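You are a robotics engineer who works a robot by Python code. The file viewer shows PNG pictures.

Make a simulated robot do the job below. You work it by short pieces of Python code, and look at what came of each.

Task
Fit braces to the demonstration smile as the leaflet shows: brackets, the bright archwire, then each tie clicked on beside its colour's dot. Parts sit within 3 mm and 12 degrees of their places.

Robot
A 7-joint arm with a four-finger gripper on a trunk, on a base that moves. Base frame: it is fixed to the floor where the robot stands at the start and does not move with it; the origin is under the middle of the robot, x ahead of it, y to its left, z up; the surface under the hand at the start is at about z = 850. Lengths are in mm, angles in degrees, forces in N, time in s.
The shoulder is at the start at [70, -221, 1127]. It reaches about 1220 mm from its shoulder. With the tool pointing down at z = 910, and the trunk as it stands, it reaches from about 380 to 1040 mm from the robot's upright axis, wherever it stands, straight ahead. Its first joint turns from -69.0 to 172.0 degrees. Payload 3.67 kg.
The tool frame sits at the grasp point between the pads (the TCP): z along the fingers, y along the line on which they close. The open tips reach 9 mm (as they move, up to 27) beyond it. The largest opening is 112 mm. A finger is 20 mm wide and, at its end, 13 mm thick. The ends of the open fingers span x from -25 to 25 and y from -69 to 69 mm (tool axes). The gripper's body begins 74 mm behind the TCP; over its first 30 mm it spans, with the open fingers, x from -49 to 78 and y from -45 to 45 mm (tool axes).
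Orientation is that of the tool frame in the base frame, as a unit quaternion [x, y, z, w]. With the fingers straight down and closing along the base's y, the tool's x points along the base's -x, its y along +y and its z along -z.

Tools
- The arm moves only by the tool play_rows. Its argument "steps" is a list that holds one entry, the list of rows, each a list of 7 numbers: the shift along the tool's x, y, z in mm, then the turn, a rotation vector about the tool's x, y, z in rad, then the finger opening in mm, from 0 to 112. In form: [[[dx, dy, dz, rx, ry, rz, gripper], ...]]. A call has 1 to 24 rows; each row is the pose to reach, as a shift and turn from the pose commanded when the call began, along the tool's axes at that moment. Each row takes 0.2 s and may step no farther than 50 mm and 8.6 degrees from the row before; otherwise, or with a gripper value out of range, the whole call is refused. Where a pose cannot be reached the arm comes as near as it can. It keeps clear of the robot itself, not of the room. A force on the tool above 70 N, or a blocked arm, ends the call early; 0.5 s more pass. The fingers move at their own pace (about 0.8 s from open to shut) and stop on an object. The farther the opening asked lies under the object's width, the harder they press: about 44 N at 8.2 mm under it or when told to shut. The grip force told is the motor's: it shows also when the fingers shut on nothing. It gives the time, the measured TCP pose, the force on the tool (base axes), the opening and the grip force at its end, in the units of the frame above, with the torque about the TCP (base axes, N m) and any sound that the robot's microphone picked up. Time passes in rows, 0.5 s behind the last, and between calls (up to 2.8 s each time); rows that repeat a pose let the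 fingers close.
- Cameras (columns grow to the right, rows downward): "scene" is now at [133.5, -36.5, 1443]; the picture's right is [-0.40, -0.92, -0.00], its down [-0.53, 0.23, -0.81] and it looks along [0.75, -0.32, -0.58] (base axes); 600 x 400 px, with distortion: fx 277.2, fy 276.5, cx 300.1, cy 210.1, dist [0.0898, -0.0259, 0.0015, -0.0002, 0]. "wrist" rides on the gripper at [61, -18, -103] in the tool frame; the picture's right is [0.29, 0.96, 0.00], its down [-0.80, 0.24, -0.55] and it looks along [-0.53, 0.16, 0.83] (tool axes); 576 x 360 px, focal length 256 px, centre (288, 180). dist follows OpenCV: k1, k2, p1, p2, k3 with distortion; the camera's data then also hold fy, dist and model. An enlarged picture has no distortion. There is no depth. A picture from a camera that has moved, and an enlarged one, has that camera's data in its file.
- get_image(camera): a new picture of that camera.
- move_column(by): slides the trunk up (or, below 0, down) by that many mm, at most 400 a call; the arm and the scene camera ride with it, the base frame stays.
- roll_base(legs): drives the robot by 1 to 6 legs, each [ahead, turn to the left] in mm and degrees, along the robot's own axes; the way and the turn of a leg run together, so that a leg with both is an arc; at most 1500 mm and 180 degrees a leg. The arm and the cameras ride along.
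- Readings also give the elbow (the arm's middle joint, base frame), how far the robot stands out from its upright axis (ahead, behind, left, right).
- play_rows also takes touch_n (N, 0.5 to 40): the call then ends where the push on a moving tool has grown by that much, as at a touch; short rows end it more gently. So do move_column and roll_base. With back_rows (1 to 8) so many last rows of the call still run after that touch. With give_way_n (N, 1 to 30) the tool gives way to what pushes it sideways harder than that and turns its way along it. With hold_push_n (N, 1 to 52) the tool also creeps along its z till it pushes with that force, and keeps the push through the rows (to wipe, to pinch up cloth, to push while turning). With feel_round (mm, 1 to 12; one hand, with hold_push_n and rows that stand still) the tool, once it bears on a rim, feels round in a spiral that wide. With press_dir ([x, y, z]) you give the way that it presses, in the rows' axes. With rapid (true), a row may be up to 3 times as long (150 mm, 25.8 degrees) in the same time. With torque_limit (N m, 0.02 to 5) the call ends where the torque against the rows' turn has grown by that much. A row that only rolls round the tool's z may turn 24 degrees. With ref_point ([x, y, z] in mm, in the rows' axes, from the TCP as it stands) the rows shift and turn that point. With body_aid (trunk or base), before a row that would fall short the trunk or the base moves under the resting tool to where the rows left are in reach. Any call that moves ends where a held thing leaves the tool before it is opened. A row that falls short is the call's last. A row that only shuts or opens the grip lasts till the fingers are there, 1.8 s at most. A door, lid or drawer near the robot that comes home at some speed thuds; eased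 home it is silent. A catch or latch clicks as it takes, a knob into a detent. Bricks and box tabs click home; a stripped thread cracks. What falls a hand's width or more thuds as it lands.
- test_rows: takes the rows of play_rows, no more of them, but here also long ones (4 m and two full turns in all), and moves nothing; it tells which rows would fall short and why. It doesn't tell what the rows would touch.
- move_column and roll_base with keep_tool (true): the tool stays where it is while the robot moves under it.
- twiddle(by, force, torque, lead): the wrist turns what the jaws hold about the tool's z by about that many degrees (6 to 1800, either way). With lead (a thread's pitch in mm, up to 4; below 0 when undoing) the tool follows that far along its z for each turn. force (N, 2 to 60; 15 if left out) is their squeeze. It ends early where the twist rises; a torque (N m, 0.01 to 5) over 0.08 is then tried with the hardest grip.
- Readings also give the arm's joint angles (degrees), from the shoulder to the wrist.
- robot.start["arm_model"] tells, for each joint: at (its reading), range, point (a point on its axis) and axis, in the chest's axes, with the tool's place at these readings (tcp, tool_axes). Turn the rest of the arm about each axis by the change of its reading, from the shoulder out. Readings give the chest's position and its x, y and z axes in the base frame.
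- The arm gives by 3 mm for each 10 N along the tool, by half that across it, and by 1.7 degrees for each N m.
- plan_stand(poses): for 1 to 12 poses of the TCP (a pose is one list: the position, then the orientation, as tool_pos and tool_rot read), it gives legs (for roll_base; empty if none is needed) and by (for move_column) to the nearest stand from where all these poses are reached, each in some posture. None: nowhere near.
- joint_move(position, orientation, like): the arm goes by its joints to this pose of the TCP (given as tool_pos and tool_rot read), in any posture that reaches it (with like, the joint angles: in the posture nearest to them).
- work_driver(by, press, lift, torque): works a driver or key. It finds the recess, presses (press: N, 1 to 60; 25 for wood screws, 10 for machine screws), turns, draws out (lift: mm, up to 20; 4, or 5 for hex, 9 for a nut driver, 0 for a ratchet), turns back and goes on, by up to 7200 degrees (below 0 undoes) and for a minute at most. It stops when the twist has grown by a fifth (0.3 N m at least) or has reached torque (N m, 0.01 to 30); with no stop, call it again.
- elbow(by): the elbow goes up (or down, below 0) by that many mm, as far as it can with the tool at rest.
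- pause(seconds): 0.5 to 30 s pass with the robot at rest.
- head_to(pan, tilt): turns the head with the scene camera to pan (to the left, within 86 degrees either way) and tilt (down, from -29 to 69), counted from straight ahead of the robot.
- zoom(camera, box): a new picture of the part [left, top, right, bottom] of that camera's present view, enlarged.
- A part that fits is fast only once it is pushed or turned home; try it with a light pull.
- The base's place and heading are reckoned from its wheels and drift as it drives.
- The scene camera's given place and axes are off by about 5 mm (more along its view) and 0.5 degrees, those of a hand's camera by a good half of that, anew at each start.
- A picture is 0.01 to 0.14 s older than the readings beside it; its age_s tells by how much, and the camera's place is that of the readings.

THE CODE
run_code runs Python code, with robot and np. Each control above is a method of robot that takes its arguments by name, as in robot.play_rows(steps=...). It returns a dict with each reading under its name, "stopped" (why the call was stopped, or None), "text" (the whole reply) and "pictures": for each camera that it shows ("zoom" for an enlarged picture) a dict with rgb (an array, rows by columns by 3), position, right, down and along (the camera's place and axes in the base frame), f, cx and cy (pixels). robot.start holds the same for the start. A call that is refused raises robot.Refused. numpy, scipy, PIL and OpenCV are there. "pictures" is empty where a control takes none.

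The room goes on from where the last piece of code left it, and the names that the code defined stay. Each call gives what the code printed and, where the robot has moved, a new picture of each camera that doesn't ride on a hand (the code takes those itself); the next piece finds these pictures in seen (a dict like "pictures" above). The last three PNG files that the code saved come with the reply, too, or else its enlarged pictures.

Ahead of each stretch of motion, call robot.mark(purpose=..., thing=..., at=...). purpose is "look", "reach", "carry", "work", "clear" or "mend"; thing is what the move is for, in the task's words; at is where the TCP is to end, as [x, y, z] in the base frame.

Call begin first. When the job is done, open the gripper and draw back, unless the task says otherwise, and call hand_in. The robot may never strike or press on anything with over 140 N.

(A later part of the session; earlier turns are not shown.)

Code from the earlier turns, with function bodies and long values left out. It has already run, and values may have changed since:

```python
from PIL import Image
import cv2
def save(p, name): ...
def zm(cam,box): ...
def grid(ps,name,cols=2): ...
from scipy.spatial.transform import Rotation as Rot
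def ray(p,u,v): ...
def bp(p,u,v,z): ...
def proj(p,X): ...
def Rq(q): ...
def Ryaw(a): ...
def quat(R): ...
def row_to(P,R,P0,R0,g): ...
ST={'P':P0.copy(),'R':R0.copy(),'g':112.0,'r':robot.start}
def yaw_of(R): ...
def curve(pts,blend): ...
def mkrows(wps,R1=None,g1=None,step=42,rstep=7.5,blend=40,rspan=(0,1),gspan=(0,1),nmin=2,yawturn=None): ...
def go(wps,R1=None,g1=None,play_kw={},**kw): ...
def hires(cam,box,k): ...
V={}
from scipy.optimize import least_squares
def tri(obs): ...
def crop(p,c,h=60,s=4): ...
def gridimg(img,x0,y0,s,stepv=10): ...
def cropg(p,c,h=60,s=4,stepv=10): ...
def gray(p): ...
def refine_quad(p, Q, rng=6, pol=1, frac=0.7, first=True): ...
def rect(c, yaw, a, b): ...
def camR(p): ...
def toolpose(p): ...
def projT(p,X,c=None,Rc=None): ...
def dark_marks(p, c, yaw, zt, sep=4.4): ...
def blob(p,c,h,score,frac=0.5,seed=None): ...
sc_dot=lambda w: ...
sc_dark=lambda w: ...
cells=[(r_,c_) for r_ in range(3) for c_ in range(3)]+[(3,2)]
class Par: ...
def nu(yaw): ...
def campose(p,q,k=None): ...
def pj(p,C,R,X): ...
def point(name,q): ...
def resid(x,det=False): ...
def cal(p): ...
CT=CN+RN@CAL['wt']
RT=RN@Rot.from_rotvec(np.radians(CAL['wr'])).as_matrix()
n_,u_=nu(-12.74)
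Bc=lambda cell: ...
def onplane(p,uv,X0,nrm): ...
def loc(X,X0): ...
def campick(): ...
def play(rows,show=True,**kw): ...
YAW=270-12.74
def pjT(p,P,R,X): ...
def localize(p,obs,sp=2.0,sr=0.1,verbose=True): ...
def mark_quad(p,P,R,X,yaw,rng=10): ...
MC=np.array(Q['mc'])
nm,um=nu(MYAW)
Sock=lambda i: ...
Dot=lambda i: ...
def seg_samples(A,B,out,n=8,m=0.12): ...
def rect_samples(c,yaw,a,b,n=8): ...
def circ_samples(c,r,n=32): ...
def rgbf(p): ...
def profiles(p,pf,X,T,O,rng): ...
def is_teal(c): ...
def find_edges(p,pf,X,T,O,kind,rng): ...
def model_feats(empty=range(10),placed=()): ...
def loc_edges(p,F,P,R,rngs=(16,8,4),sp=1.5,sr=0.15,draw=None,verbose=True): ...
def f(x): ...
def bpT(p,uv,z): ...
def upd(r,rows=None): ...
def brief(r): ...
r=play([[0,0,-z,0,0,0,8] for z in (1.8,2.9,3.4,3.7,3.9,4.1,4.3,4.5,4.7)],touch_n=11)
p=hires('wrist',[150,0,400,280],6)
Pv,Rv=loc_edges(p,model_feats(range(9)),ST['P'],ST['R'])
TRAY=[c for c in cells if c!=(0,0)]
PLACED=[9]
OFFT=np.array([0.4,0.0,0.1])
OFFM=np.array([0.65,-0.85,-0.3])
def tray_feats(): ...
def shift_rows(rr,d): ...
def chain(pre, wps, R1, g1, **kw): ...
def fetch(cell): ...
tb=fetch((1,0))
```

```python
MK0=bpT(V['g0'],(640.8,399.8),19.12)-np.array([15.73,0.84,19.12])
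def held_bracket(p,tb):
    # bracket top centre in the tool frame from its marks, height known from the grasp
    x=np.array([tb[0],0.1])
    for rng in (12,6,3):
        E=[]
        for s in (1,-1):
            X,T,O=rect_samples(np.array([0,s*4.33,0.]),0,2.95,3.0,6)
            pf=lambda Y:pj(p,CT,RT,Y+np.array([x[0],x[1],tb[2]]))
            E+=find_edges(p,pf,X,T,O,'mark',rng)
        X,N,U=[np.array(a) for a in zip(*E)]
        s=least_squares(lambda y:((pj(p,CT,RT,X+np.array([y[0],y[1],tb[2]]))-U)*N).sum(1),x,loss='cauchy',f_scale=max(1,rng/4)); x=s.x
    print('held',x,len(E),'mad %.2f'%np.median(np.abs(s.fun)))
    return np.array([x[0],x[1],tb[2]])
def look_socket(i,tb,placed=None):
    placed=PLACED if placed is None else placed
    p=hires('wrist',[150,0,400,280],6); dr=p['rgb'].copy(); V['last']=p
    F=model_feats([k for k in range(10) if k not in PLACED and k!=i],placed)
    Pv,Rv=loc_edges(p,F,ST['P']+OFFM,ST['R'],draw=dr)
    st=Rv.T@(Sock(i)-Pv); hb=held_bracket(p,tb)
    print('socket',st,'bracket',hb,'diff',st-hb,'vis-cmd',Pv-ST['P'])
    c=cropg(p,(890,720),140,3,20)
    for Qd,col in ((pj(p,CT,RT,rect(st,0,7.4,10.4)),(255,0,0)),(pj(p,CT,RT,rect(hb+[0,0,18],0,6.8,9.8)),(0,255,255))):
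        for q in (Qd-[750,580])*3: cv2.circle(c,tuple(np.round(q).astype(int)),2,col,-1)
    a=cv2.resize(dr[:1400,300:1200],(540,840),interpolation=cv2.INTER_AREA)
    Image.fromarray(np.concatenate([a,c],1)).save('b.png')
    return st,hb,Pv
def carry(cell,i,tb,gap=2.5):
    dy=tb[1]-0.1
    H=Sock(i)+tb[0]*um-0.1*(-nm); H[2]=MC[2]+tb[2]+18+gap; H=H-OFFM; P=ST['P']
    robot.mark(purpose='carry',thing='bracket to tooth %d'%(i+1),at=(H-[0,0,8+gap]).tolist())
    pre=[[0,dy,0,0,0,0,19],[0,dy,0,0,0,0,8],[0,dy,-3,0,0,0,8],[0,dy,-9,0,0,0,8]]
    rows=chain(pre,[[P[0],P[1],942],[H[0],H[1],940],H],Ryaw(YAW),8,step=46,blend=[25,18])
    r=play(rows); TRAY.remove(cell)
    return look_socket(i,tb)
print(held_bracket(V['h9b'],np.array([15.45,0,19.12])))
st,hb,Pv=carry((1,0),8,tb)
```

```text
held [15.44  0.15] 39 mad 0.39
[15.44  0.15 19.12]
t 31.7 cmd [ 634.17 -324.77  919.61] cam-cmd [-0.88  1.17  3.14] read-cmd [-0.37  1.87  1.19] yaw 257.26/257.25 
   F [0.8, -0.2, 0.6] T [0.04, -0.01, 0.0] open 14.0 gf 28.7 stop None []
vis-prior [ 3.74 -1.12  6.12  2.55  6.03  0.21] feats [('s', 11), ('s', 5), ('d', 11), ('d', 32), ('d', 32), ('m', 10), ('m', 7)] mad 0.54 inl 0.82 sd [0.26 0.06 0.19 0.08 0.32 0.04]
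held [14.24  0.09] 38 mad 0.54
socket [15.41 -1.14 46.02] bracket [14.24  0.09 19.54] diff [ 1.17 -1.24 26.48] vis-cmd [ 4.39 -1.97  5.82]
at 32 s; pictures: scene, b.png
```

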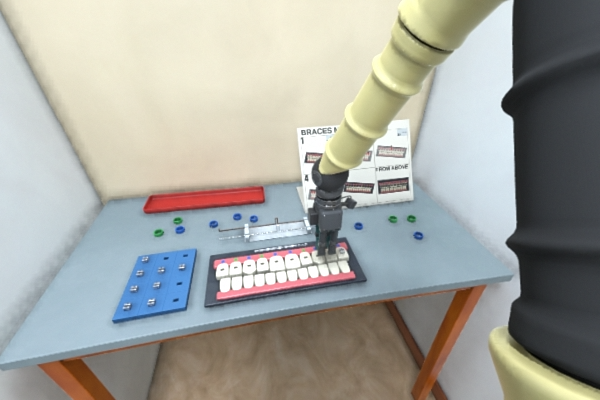

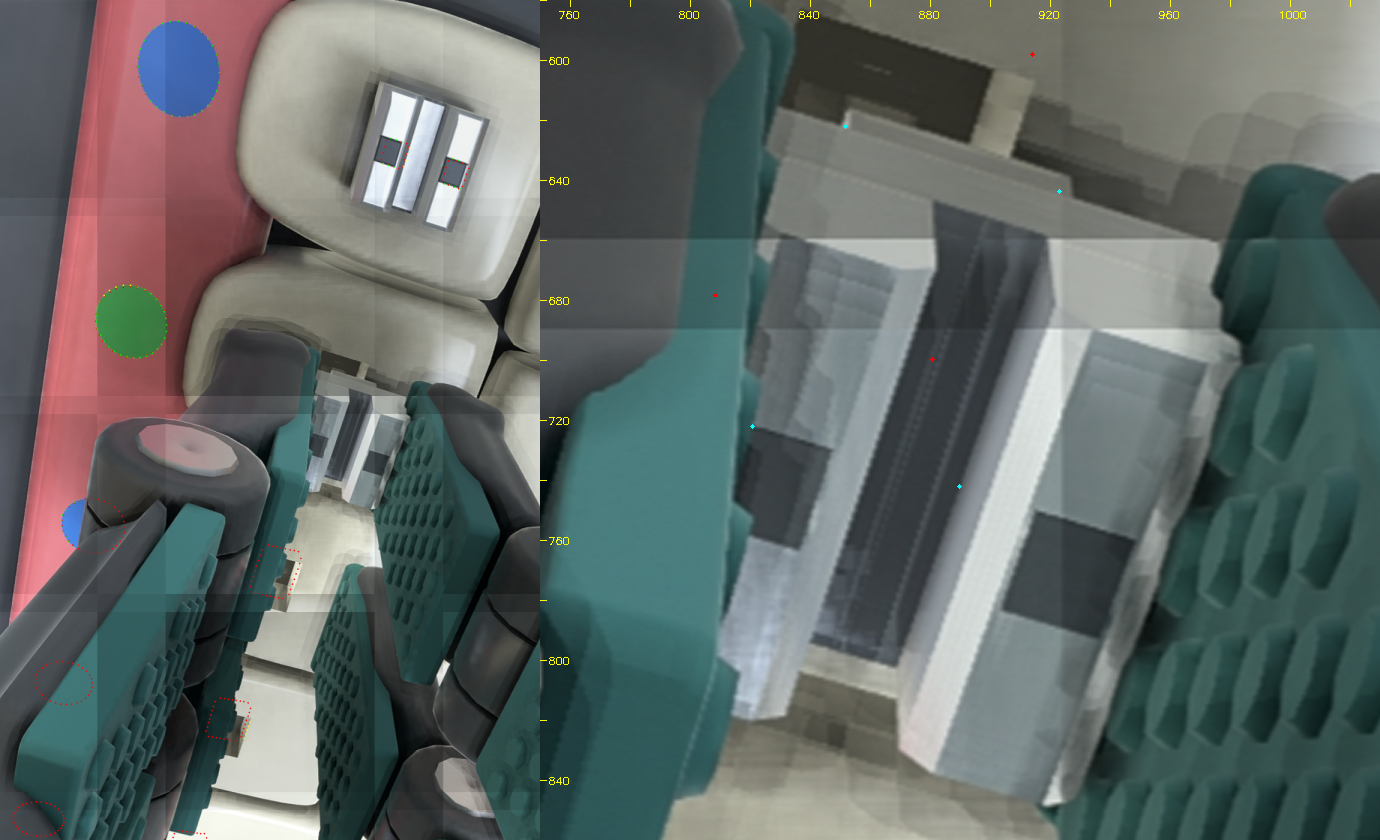

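```python
def rob(e,c): return np.sign(e)*c*np.sqrt(np.log1p((e/c)**2))
def loc_edges(p,F,P,R,rngs=(24,14,8,4),sp=1.5,sr=0.15,draw=None,verbose=True):
    P0_,R0_=P.copy(),R.copy(); x=np.zeros(6)
    pose=lambda x:(P0_+x[:3],Rot.from_rotvec(np.radians(x[3:])).as_matrix()@R0_)
    for rng in rngs:
        P,R=pose(x); pf=lambda X:pjT(p,P,R,X); E=[]; cnt=[]
        for kind,(X,T,O) in F:
            if ((X[0]-(P+R@CT))@(R@RT)[:,2])<40: continue
            if kind=='mark' and rng>15 and any(k=='dot' for k,_ in F): continue
            e=find_edges(p,pf,X,T,O,kind,rng)
            if len(e)>=4: E+=e; cnt.append(kind[0]+str(len(e)))
        X,N,U=[np.array(a) for a in zip(*E)]
        err=lambda x:((pjT(p,*pose(x),X)-U)*N).sum(1)
        sg=max(1.2,rng/3)
        f=lambda x:np.r_[rob(err(x),max(1,rng/4))/sg,x[:3]/sp,x[3:]/sr]
        s=least_squares(f,x); x=s.x
    P,R=pose(x); e=err(x)
    if verbose: print('vis-prior',x,'feats',cnt,'mad %.2f inl %.2f'%(np.median(np.abs(e)),np.mean(np.abs(e)<1.5)))
    if draw is not None:
        for kind,(Xs,_,_) in F:
            for q in pjT(p,P,R,Xs):
                if np.abs(q).max()<5000: cv2.circle(draw,tuple(np.round(q).astype(int)),1,(255,0,0),-1)
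        for q,ee in zip(U,e): cv2.circle(draw,tuple(np.round(q).astype(int)),1,(0,255,0) if abs(ee)<1.5 else (255,255,0),-1)
    return P,R
st,hb,Pv=look_socket(8,tb)
st,hb,Pv=look_socket(8,tb,placed=[])
print(ST['r']['joint angles'],ST['r']['chest position'],ST['r']['trunk travel left (down, up)'])
```

```text
vis-prior [-1.12  0.83  2.5   0.18  0.17  0.21] feats ['s32', 's14', 's8', 'd12', 'd32', 'd32', 'm16', 'm16'] mad 0.48 inl 0.92
held [14.24  0.09] 38 mad 0.54
socket [15.42 -1.28 42.49] bracket [14.24  0.09 19.54] diff [ 1.18 -1.37 22.96] vis-cmd [-0.47 -0.02  2.2 ]
vis-prior [-1.27  0.91  2.62  0.07  0.04  0.17] feats ['s32', 's14', 's8', 'd12', 'd32', 'd32'] mad 0.38 inl 1.00
held [14.23  0.09] 36 mad 0.49
socket [15.41 -1.34 42.64] bracket [14.23  0.09 19.54] diff [ 1.18 -1.43 23.1 ] vis-cmd [-0.62  0.06  2.32]
[149.0, 16.2, -1.6, 118.9, -25.6, -31.2, -64.9] [-0.2, -0.0, 1127.6] [-576.0, 264.0]
at 32 s; pictures: b.png
```

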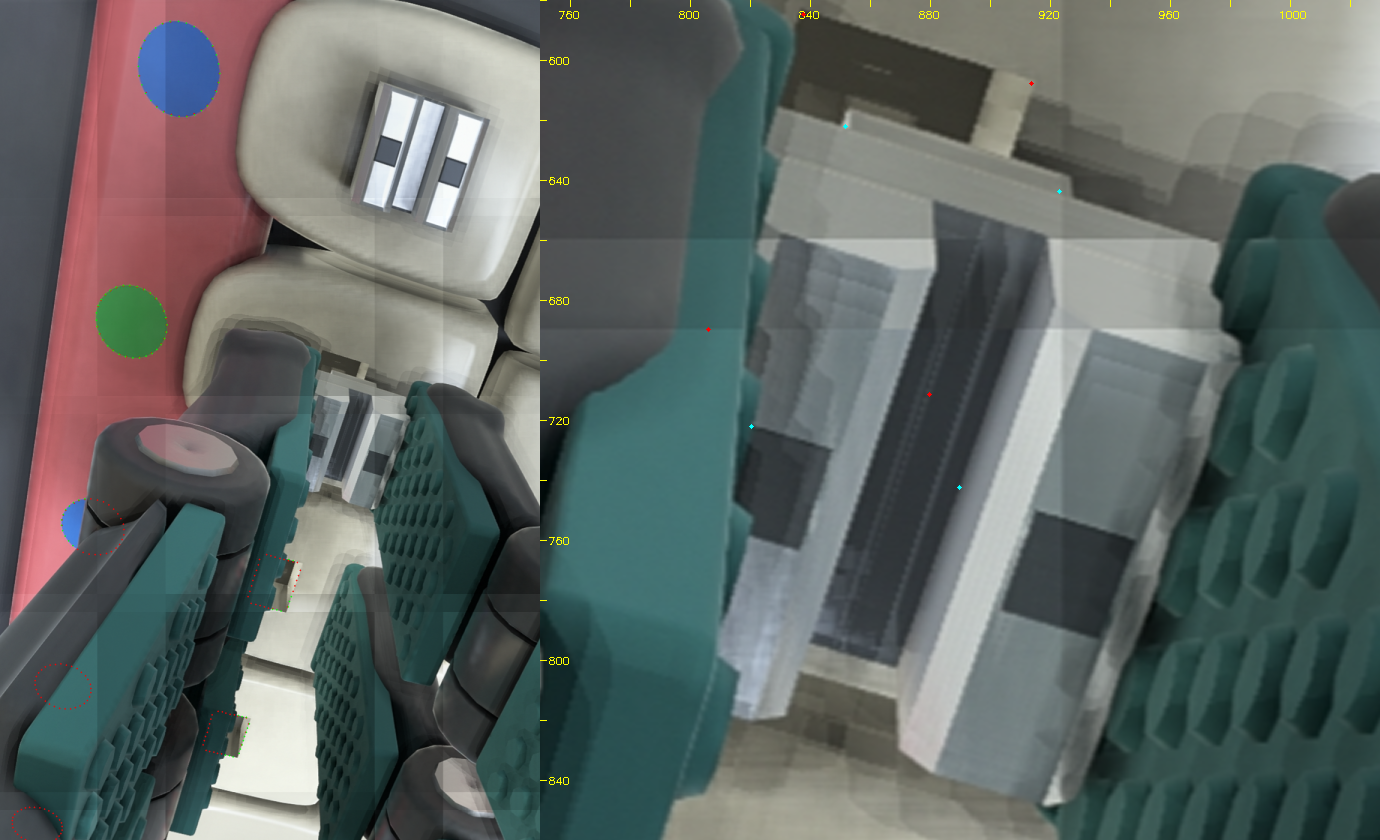

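```python
p=V['last']; e=[bpT(p,uv,tb[2]+18) for uv in ((852,616),(926,638))]; print(e)
peg=(e[0]+e[1])/2-[4.9,0,0]; d=st-peg; print(peg,d)
dz=d[2]-2.0
r=play([[d[0]*0.7,d[1]*0.7,dz*0.6,0,0,0,8],[d[0],d[1],dz,0,0,0,8]])
st,hb,Pv=look_socket(8,tb,placed=[])
print(st-peg)
```

```text
[array([19.66, -3.43, 37.54]), array([19.7 ,  3.59, 37.54])]
[14.78  0.08 37.54] [ 0.63 -1.42  5.1 ]
t 32.7 cmd [ 635.41 -325.7   916.51] cam-cmd [0.79 1.93 2.69] read-cmd [-0.01  0.5   0.59] yaw 257.26/257.38 
   F [0.2, -0.3, -1.4] T [0.04, 0.01, 0.02] open 14.0 gf 28.8 stop None []
vis-prior [-0.3   1.3   1.99  0.08  0.07  0.18] feats ['s32', 's20', 's15', 'd7', 'd32', 'd32'] mad 0.39 inl 0.99
held [14.24  0.09] 38 mad 0.48
socket [15.36  0.92 38.92] bracket [14.24  0.09 19.54] diff [ 1.12  0.83 19.38] vis-cmd [0.35 0.45 1.69]
[0.58 0.84 1.38]
at 33 s; pictures: scene, b.png
```

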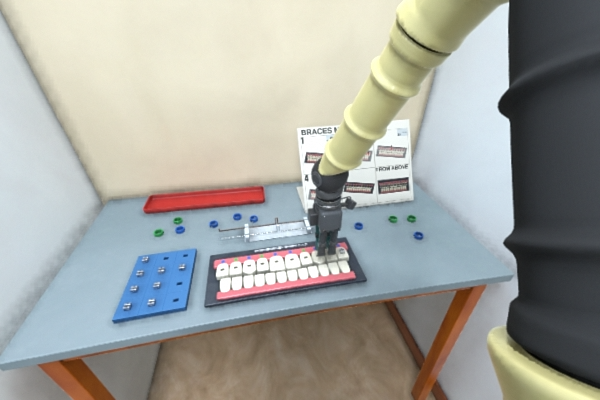

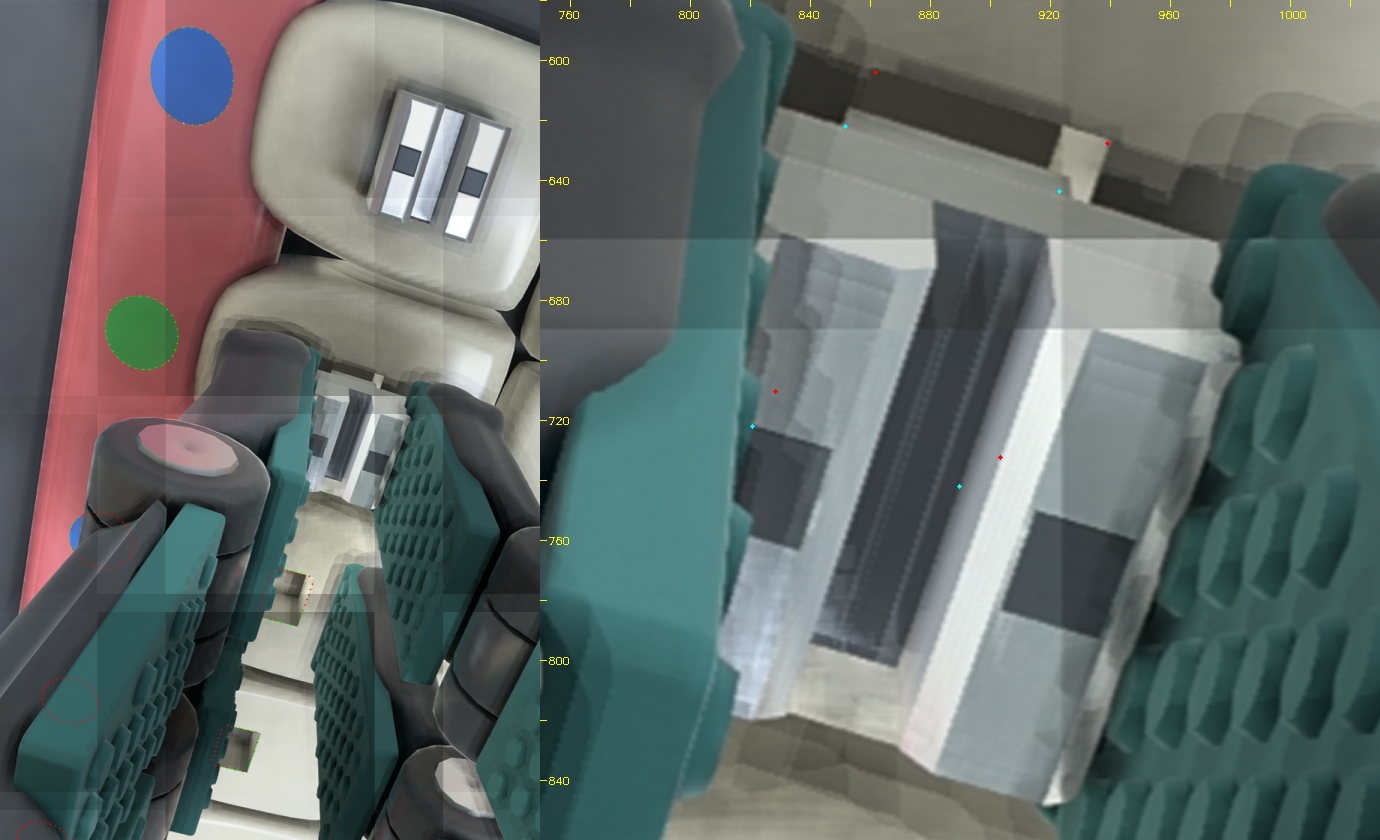

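```python
def insert(d,seat,i,extra=3.3):
    robot.mark(purpose='work',thing='press the bracket into its socket',at=(ST['P']-[0,0,seat]).tolist())
    zs=[0.3]+list(np.linspace(0.3,seat,4)[1:])+[seat+extra*0.6,seat+extra]
    r=play([[d[0],d[1],z,0,0,0,8] for z in zs],touch_n=13)
    return r
r=insert([0.4,0.6],st[2]-tb[2]-10,8)
st,hb,Pv=look_socket(8,tb,placed=[])
```

```text
t 34.1 cmd [ 634.74 -325.96  903.83] cam-cmd [-0.15  0.72  4.17] read-cmd [0.36 0.86 4.37] yaw 257.26/257.22 
   F [-2.2, -3.1, 10.4] T [-0.1, 0.06, -0.06] open 14.0 gf 28.7 stop None ['heard: snap']
vis-prior [-0.61  1.05  5.28  0.02  0.03  0.14] feats ['s32', 's20', 's17', 'd9', 'd32', 'd32'] mad 0.43 inl 0.97
held [14.29  0.11] 38 mad 0.48
socket [14.61  0.1  29.54] bracket [14.29  0.11 19.54] diff [ 0.32 -0.   10.  ] vis-cmd [0.04 0.2  4.98]
at 34 s; pictures: scene, b.png
```

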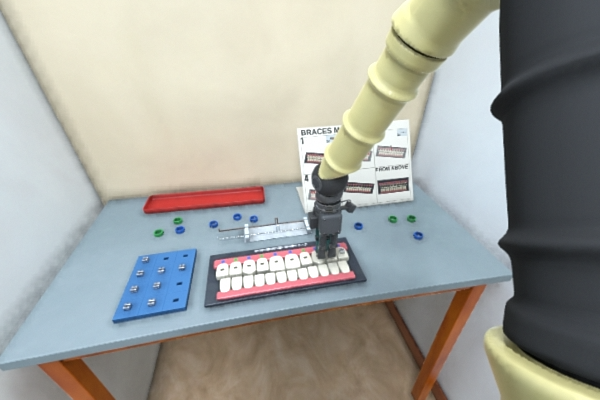

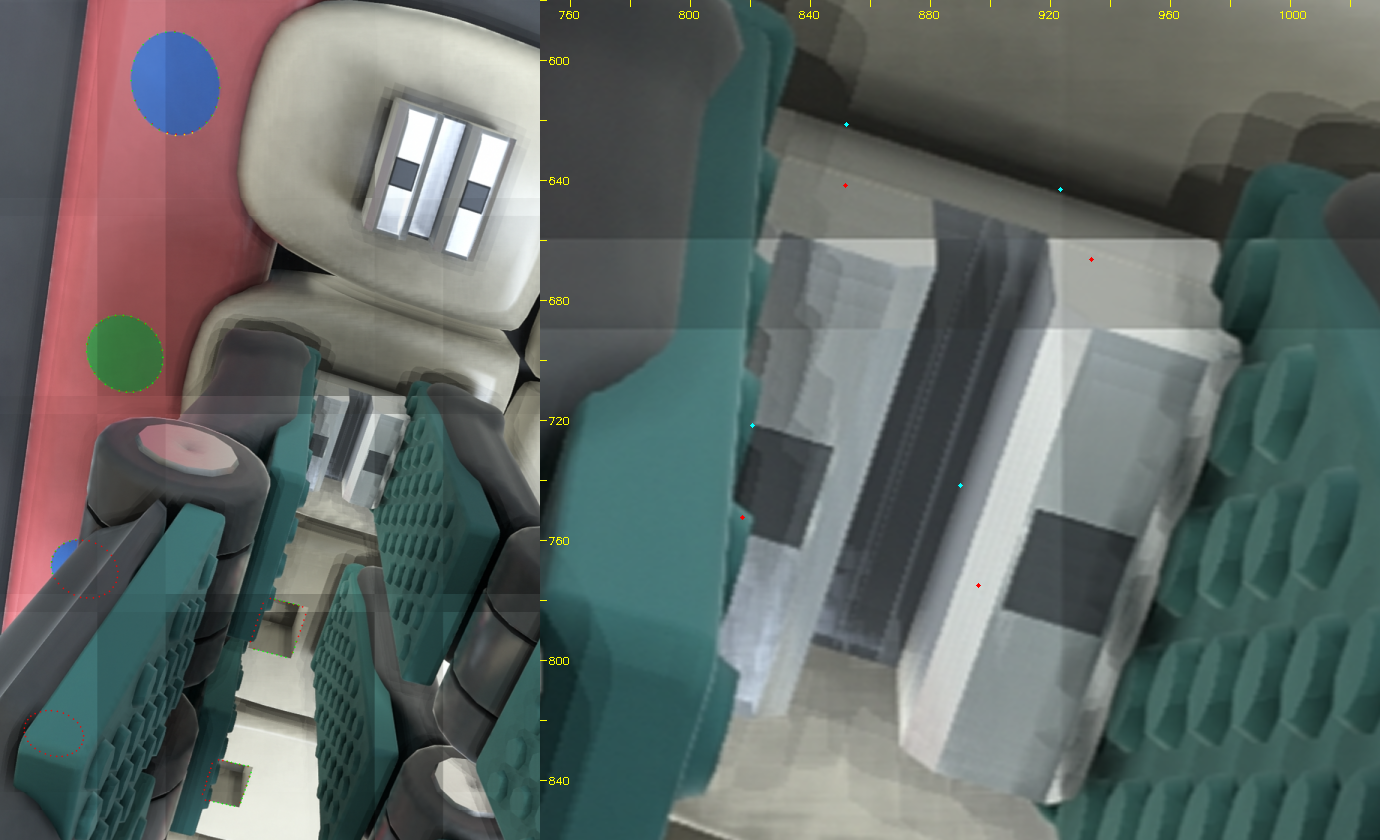

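```python
PLACED.append(8)
OFFM=np.array([0.2,0.0,1.2])
T=Sock(9)-15*um; T[2]=908.6; T=T-OFFM; P=ST['P']
robot.mark(purpose='mend',thing='first bracket, loose in its socket',at=T.tolist())
rows=chain([[0,0,-2.6,0,0,0,8],[0,0,-2.6,0,0,0,26]],[(P+T)/2+[0,0,12],T],Ryaw(YAW),26,step=20,blend=30)
r=play(rows)
p=hires('wrist',[150,0,400,280],6); dr=p['rgb'].copy()
Pv,Rv=loc_edges(p,model_feats(range(8),[8,9]),ST['P']+OFFM,ST['R'],draw=dr)
print(Rv.T@(Sock(9)+[0,0,10]-Pv),Pv-ST['P'])
Image.fromarray(dr[500:1500,300:1300]).save('a.png')
```

```text
t 36.1 cmd [ 620.36 -388.27  907.4 ] cam-cmd [-0.12  0.32  0.4 ] read-cmd [-0.36 -0.23 -0.2 ] yaw 257.26/257.24 
   F [-1.1, 0.2, 0.3] T [0.0, -0.01, 0.01] open 25.8 gf 0.0 stop None []
vis-prior [-0.07 -2.65  1.17  0.24 -0.03  0.29] feats ['s32', 'm16', 'm16', 'm16', 'm16'] mad 0.63 inl 0.82
[-17.51   0.43  20.57] [ 0.13 -2.65  2.37]
at 36 s; pictures: scene, a.png
```

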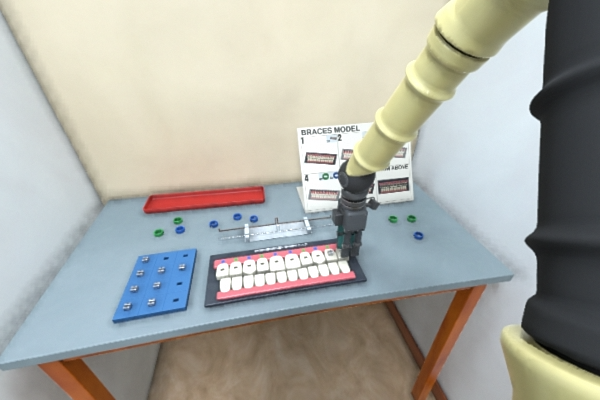

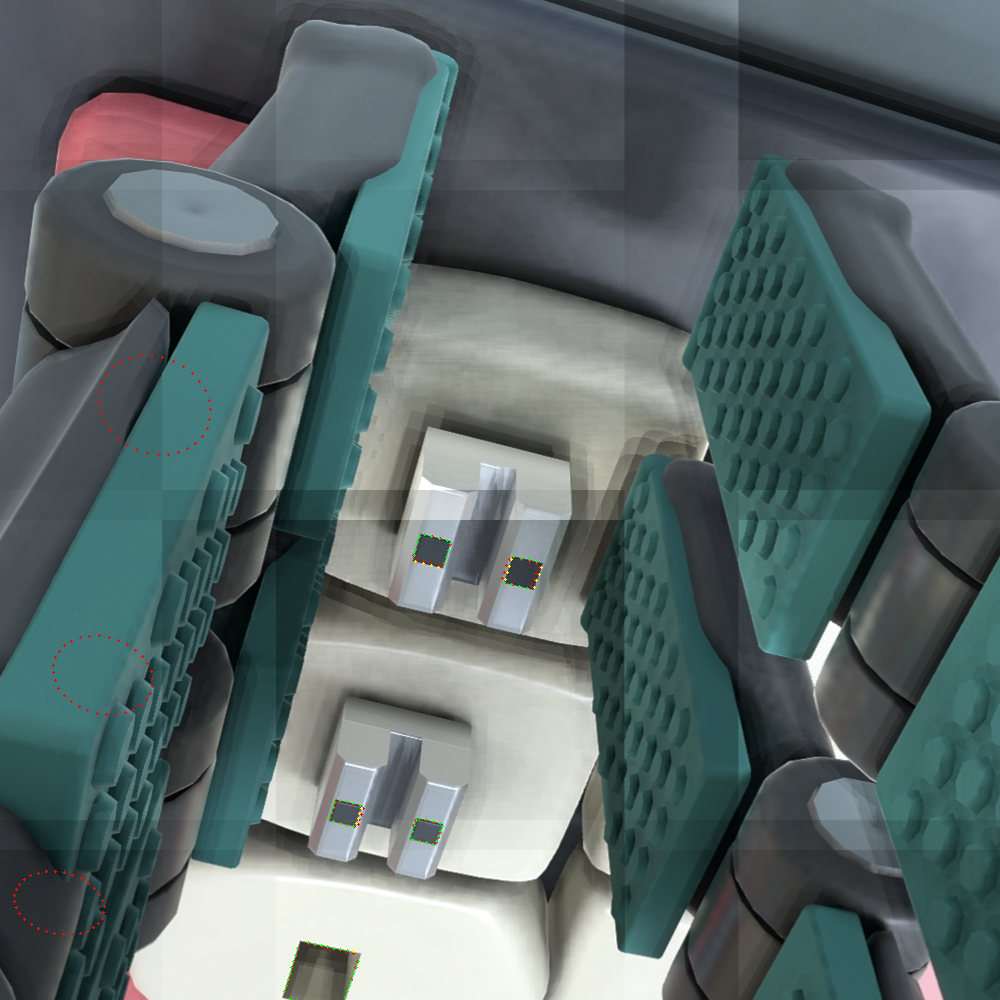

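```python
y=0.2
r=play([[0,y,0,0,0,0,19],[0,y,0,0,0,0,8]]+[[0,y,z,0,0,0,8] for z in (-3,-6,-8,-6,-3,0,2,3.4)],touch_n=14)
p=hires('wrist',[150,0,400,280],6); dr=p['rgb'].copy()
Image.fromarray(dr[500:1500,300:1300]).save('a.png')
```

```text
t 38.8 cmd [ 620.17 -388.23  904.  ] cam-cmd [-0.18  0.49  4.37] read-cmd [-0.97  0.73  3.9 ] yaw 257.26/257.27 
   F [0.1, -3.7, 8.5] T [0.01, -0.05, -0.03] open 14.2 gf 27.1 stop None ['heard: snap']
at 39 s; pictures: scene, a.png
```

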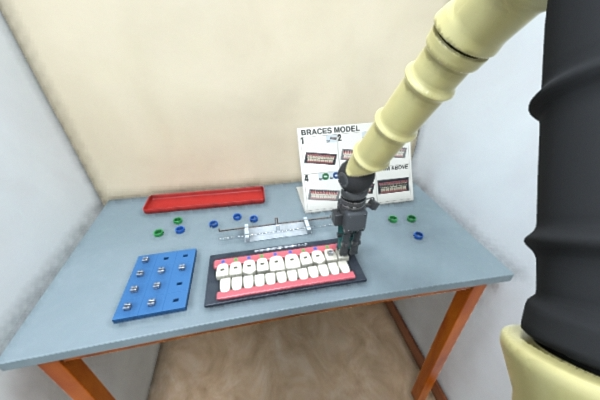

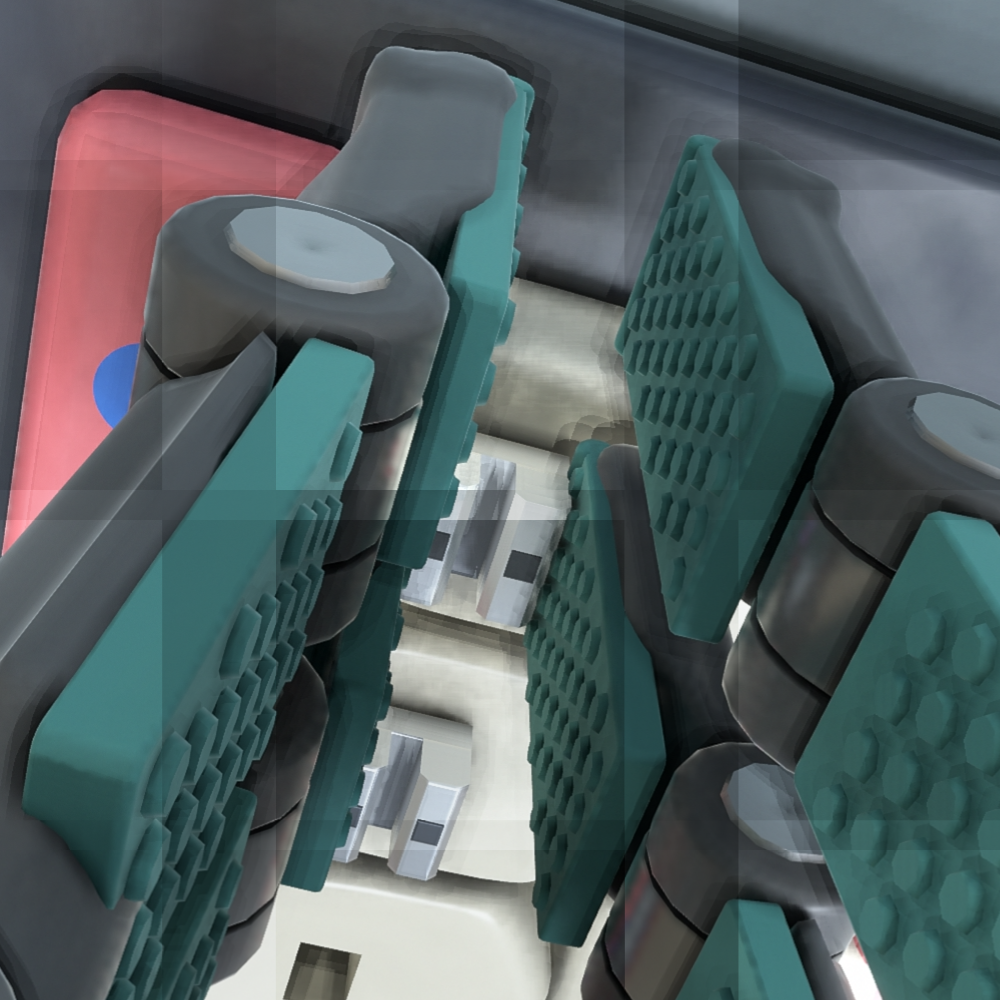

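```python
def fetch(cell):
    T=Bc(cell)+15*u_; T[2]=894.1; T=T-OFFT; P=ST['P']
    up=max(0,(ST['r']['contact_force'][2]-3.5)/3.1)
    robot.mark(purpose='reach',thing='next bracket',at=T.tolist())
    rows=chain([[0,0,-up,0,0,0,8],[0,0,-up,0,0,0,25],[0,0,-up-5,0,0,0,25]],[[P[0],P[1],942],[T[0],T[1],936],T],Ryaw(YAW),25,step=46,blend=[20,26])
    r=play(rows)
    p=hires('wrist',[200,60,380,260],6); dr=p['rgb'].copy()
    Pv,Rv=loc_edges(p,tray_feats(),ST['P']+OFFT,ST['R'],rngs=(22,14,8,4),sp=1.0,draw=dr)
    tb=Rv.T@(Bc(cell)-Pv); print('bracket in tool',tb,'vis-cmd',Pv-ST['P'])
    Image.fromarray(dr[:1000:2,150:950:2]).save('a.png')
    V['last']=p
    return tb,r
def peg_edge(p,hb,x0):
    x=x0
    for rng in (9,4):
        X,T,O=seg_samples(np.array([x+4.9,-3.0,hb[2]+18]),np.array([x+4.9,2.0,hb[2]+18]),np.array([1.,0,0]),10,0)
        U,N,ds,pr,ok=profiles(p,lambda Y:pj(p,CT,RT,Y),X,T,O,rng)
        g=-np.gradient(np.log(pr.mean(2)+8),0.5,axis=1).mean(0); k=10+np.argmax(g[10:-10])
        x=np.mean([bpT(p,u+n*ds[k],hb[2]+18)[0] for u,n in zip(U,N)])-4.9
    print('peg x %.2f (before closing %.2f) g %.2f'%(x,x0,g[k]))
    return x
def ok_tb(tb): return abs(tb[0]-15)<2.5 and abs(tb[1])<2.5 and 17<tb[2]<21.5
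OFFT=np.array([0.2,0,0.3]); OFFM=np.array([0.2,0.0,0.7])
tb,r=fetch((2,0))
assert ok_tb(tb) and 'heard' not in r
st,hb,Pv=carry((2,0),7,tb)
px=peg_edge(V['last'],hb,tb[0])
```

```text
t 43.4 cmd [765.09  66.92 893.8 ] cam-cmd [-0.55 -0.92  1.46] read-cmd [ 0.41 -0.62  0.1 ] yaw 257.26/257.17 
   F [-0.8, 0.6, -0.5] T [-0.01, 0.02, 0.01] open 25.1 gf 0.0 stop None []
vis-prior [-0.59 -1.47  1.01  0.04 -0.01 -0.03] feats ['m20', 'm20', 'm20', 'm20', 'm11'] mad 0.29 inl 1.00
bracket in tool [13.45 -0.26 20.14] vis-cmd [-0.39 -1.47  1.31]
t 48.1 cmd [ 642.38 -291.29  919.21] cam-cmd [0.77 2.04 2.11] read-cmd [-0.98  0.59  0.49] yaw 257.26/257.22 
   F [-1.0, -1.0, -0.3] T [0.0, 0.01, -0.03] open 14.2 gf 28.4 stop None []
vis-prior [-0.35  0.58  0.6   0.03  0.02  0.07] feats ['s32', 's16', 's12', 'd10', 'd32', 'd32', 'm16', 'm16'] mad 0.38 inl 0.99
held [14.3   0.12] 37 mad 0.33
socket [13.96 -0.37 41.23] bracket [14.3   0.12 20.14] diff [-0.35 -0.49 21.09] vis-cmd [-0.15  0.58  1.3 ]
peg x 14.49 (before closing 13.45) g 0.06
at 48 s; pictures: scene, a.png, b.png
```

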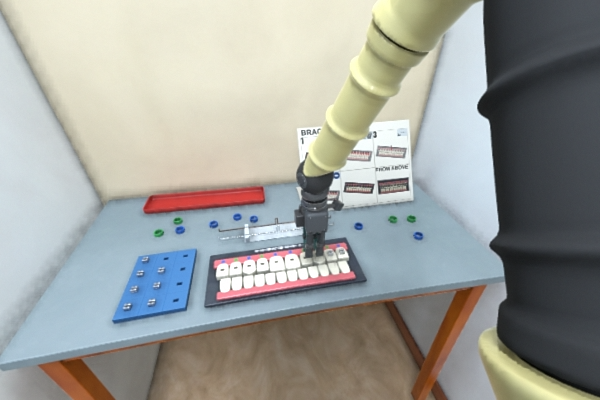

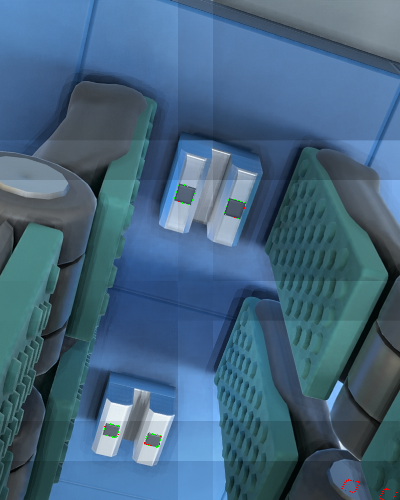

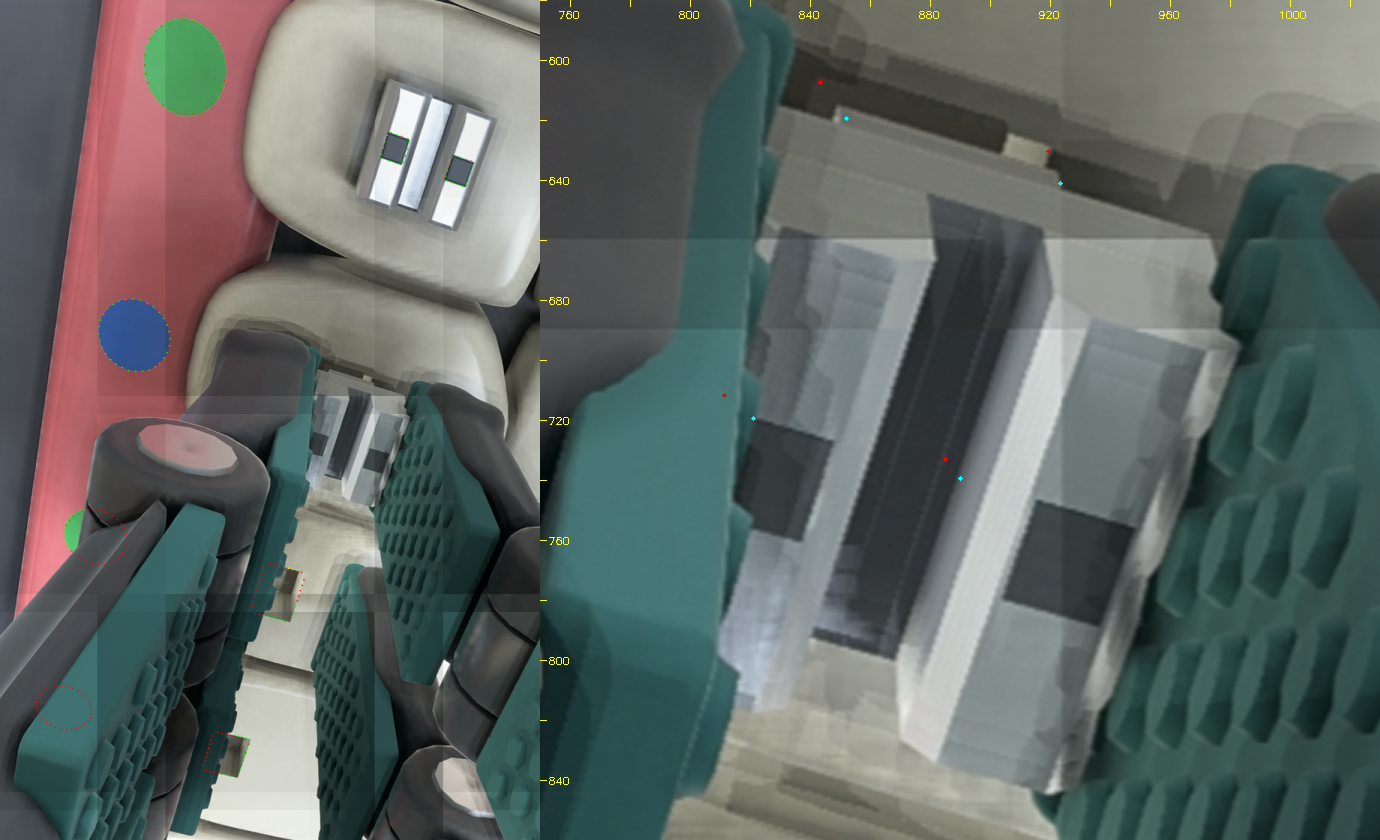

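```python
def do_insert(d,i):
    global st,hb,Pv
    r=insert(d,st[2]-tb[2]-10,i)
    p=hires('wrist',[150,0,400,280],6)
    Pv2,Rv2=loc_edges(p,model_feats([k for k in range(10) if k not in PLACED and k!=i],PLACED),ST['Pm']*0.5+0.5*np.array([ST['P'][0],ST['P'][1],ST['Pm'][2]]),ST['R'])
    s2=Rv2.T@(Sock(i)-Pv2); print('after: socket',s2,'height of base over tooth %.2f'%(s2[2]-tb[2]-10),'vis-cmd',Pv2-ST['P'])
    V['last']=p; st=s2
    good='snap' in str(r.get('heard')) and 'pop' not in str(r.get('heard'))
    if good: PLACED.append(i)
    else: grid([cropg(p,(890,720),140,4,20)],'b.png',1)
    return good
def next_bracket(cell,i):
    global tb,st,hb,Pv,px
    tb,r=fetch(cell)
    assert ok_tb(tb) and 'heard' not in r
    st,hb,Pv=carry(cell,i,tb)
    px=peg_edge(V['last'],hb,hb[0]+0.3)
if do_insert([-0.55,-0.05],7): next_bracket((0,1),6)
```

```text
t 49.6 cmd [ 642.55 -290.77  904.82] cam-cmd [0.26 2.06 4.98] read-cmd [0.75 1.27 5.18] yaw 257.26/257.10 
   F [-0.9, 1.3, 11.8] T [-0.11, 0.08, -0.02] open 14.2 gf 28.1 stop None ['heard: snap']
vis-prior [ 0.09 -0.54 -0.24 -0.07  0.04  0.05] feats ['s32', 's20', 's15', 'd9', 'd32', 'd32', 'm16', 'm16'] mad 0.42 inl 0.97
after: socket [14.43  0.05 30.31] height of base over tooth 0.17 vis-cmd [0.22 0.49 4.74]
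t 54.1 cmd [675.25 140.47 893.8 ] cam-cmd [0.16 1.53 2.37] read-cmd [0.35 1.53 2.5 ] yaw 257.26/257.07 
   F [-0.1, -0.1, -0.1] T [0.0, 0.01, -0.04] open 25.2 gf 0.0 stop None []
vis-prior [-1.21  0.92  1.84  0.01  0.01 -0.1 ] feats ['m20', 'm20', 'm20', 'm20'] mad 0.36 inl 1.00
bracket in tool [15.63 -1.41 20.98] vis-cmd [-1.01  0.92  2.14]
t 58.2 cmd [ 650.79 -254.05  920.06] cam-cmd [0.45 0.43 1.07] read-cmd [ 0.61 -0.85  1.24] yaw 257.26/257.14 
   F [-0.9, 0.1, 0.0] T [-0.02, -0.05, 0.01] open 13.7 gf 28.3 stop None []
vis-prior [ 0.06 -0.98 -0.1  -0.08  0.04  0.04] feats ['s32', 's19', 's16', 'd7', 'd32', 'd32', 'm16', 'm16'] mad 0.40 inl 0.99
held [15.31 -0.  ] 38 mad 0.35
socket [14.62  0.37 41.41] bracket [15.31 -0.   20.98] diff [-0.69  0.37 20.43] vis-cmd [ 0.26 -0.98  0.6 ]
peg x 15.48 (before closing 15.61) g 0.25
at 58 s; pictures: scene, a.png, b.png
```

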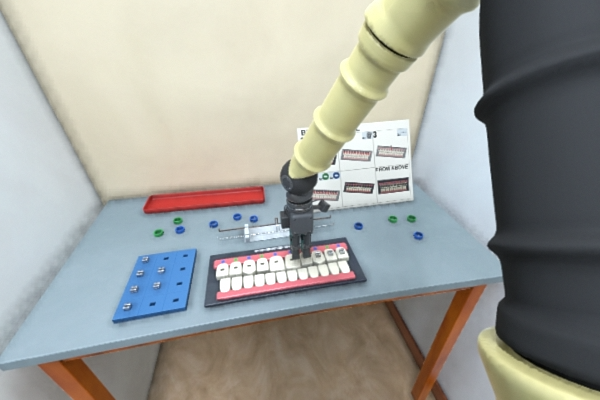

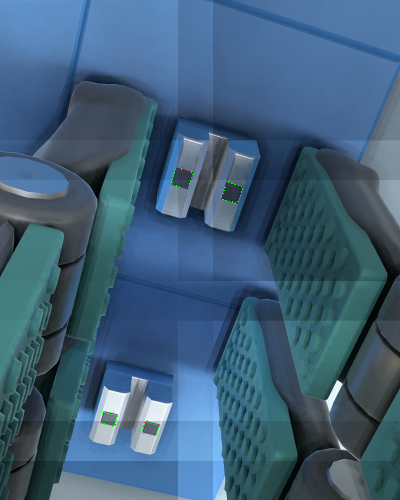

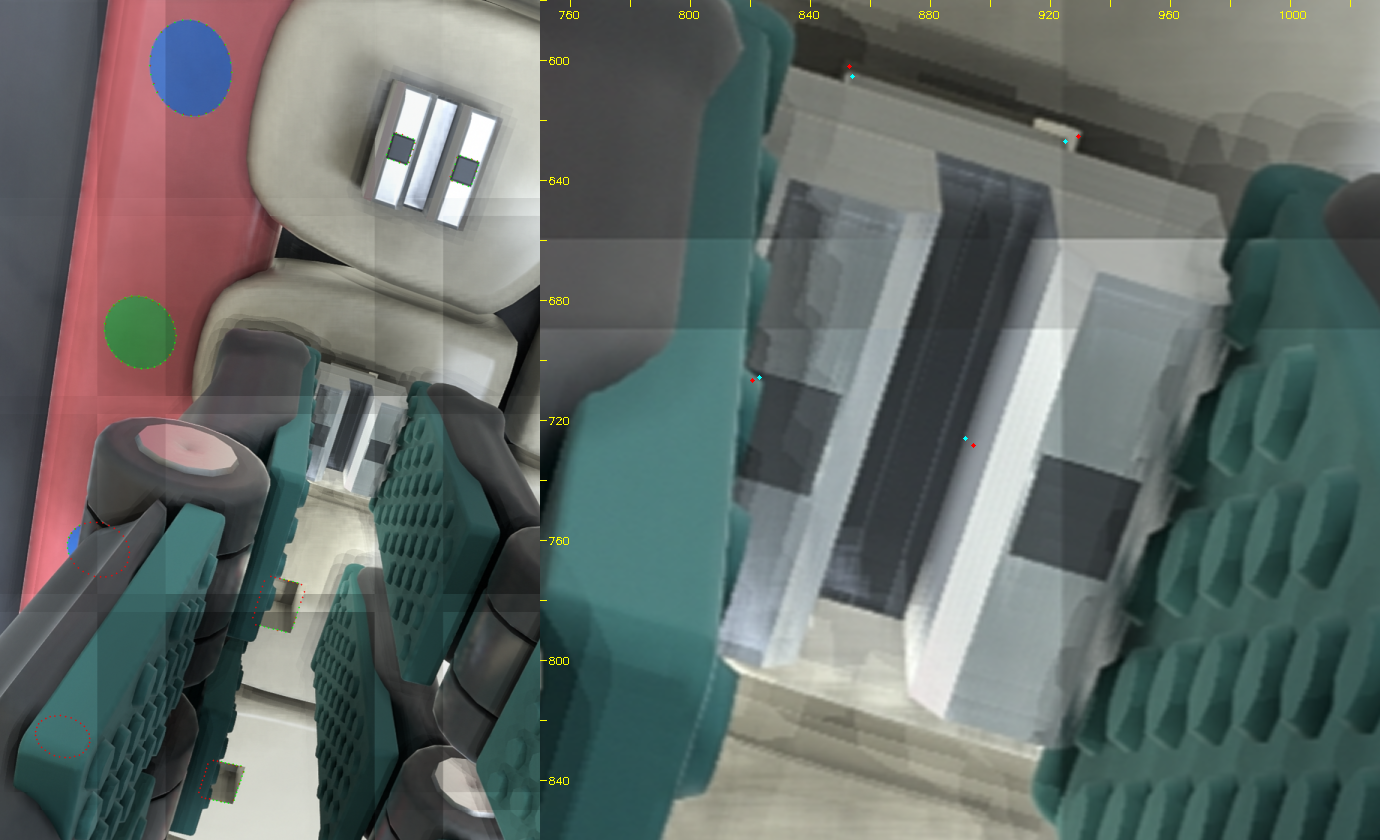

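```python
OFFT=np.array([-0.2,-0.1,1.1]); OFFM=np.array([0.1,-0.15,0.8])
def auto_d():
    err=Pv-ST['P']; ch=ST['R'].T@(0.35*(OFFM-err))
    d=np.array([st[0]-px,st[1]-(hb[1]-0.2)])-ch[:2]; print('d',d); return d
if do_insert(auto_d(),6): next_bracket((1,1),5)
```

```text
d [-0.59  0.45]
t 59.6 cmd [ 650.48 -253.38  906.33] cam-cmd [-0.76 -1.81  4.43] read-cmd [-0.28 -0.02  3.77] yaw 257.26/257.23 
   F [1.1, -4.2, 9.3] T [-0.18, 0.07, 0.04] open 13.7 gf 28.6 stop None ['heard: snap']
vis-prior [ 0.73  0.06 -0.08 -0.36  0.    0.11] feats ['s32', 's21', 's18', 'd8', 'd32', 'd32', 'm16', 'm16'] mad 0.37 inl 0.97
after: socket [15.23  0.05 31.5 ] height of base over tooth 0.52 vis-cmd [ 0.35 -0.84  4.35]
t 64.2 cmd [726.3  129.12 893.  ] cam-cmd [ 1.24 -0.18  0.87] read-cmd [ 0.6  -0.92  0.  ] yaw 257.26/257.20 
   F [-0.1, -0.2, -0.9] T [0.0, -0.03, -0.02] open 25.4 gf 0.1 stop None []
vis-prior [-0.22 -1.14 -0.54 -0.02 -0.   -0.04] feats ['m20', 'm20', 'm20', 'm20'] mad 0.35 inl 1.00
bracket in tool [13.83  0.03 18.61] vis-cmd [-0.42 -1.24  0.56]
t 68.5 cmd [ 659.09 -217.61  917.58] cam-cmd [ 0.16 -0.67 -0.62] read-cmd [-0.49 -0.79 -0.38] yaw 257.26/257.17 
   F [-0.2, -0.8, -0.4] T [-0.01, 0.02, 0.01] open 14.0 gf 28.3 stop None []
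vis-prior [-0.34 -0.98 -0.9   0.06 -0.01  0.09] feats ['s32', 's19', 's22', 'd32', 'd32', 'm16', 'm16'] mad 0.40 inl 1.00
held [13.71  0.06] 38 mad 0.37
socket [12.85  0.   38.19] bracket [13.71  0.06 18.61] diff [-0.86 -0.05 19.58] vis-cmd [-0.24 -1.13 -0.1 ]
peg x 14.01 (before closing 14.01) g 0.34
at 69 s; pictures: scene, a.png, b.png
```

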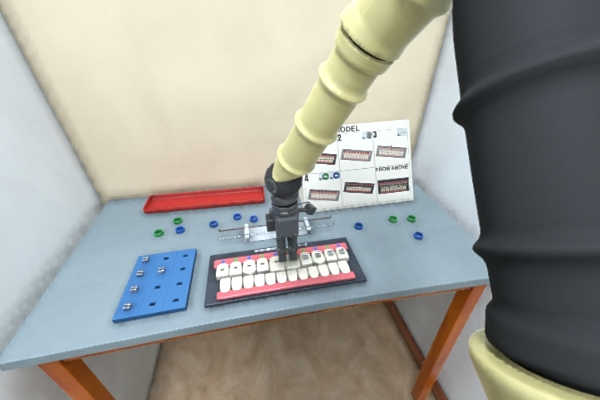

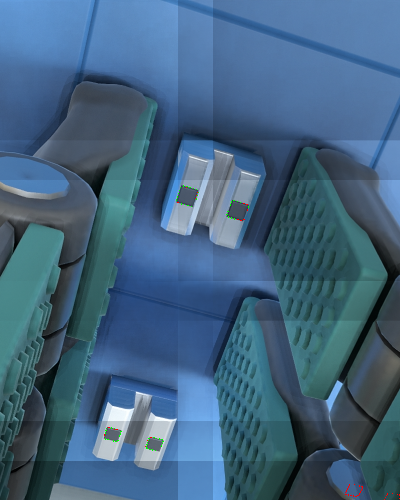

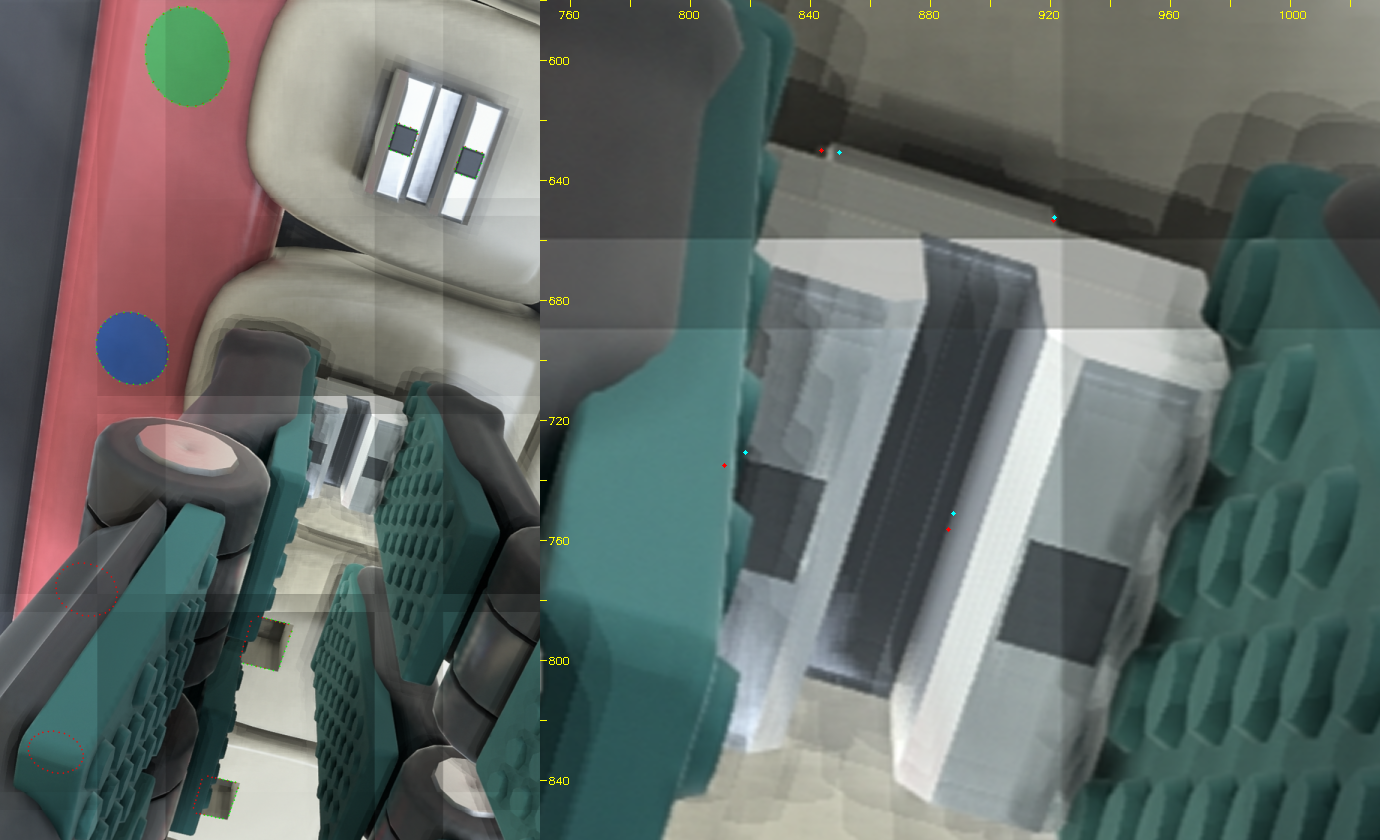

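```python
OFFT=np.array([-0.3,-0.4,0.9]); OFFM=np.array([0.0,-0.5,0.5])
def auto_d():
    err=Pv-ST['P']; ch=ST['R'].T@(0.25*(OFFM-err))
    d=np.array([st[0]-px,st[1]-(hb[1]-0.2)])-ch[:2]; print('d',d); return d
if do_insert(auto_d(),5): next_bracket((2,1),4)
```

```text
d [-0.99  0.17]
t 70.0 cmd [ 659.14 -216.6   914.59] cam-cmd [0.25 0.13 0.79] read-cmd [-0.44 -0.7  -1.79] yaw 257.26/257.18 
   F [-2.3, -1.5, 1.5] T [-0.02, 0.07, -0.01] open 14.0 gf 28.5 stop stopped in row 5: the force on the tool changed by as much as was aske []
vis-prior [ 0.25 -0.88 -0.81 -0.3   0.04  0.06] feats ['s32', 's21', 's23', 'd32', 'd26', 'm16', 'm16'] mad 0.37 inl 1.00
after: socket [14.06  0.38 35.38] height of base over tooth 6.77 vis-cmd [ 0.38 -0.81 -0.02]
at 70 s; pictures: scene, b.png
```

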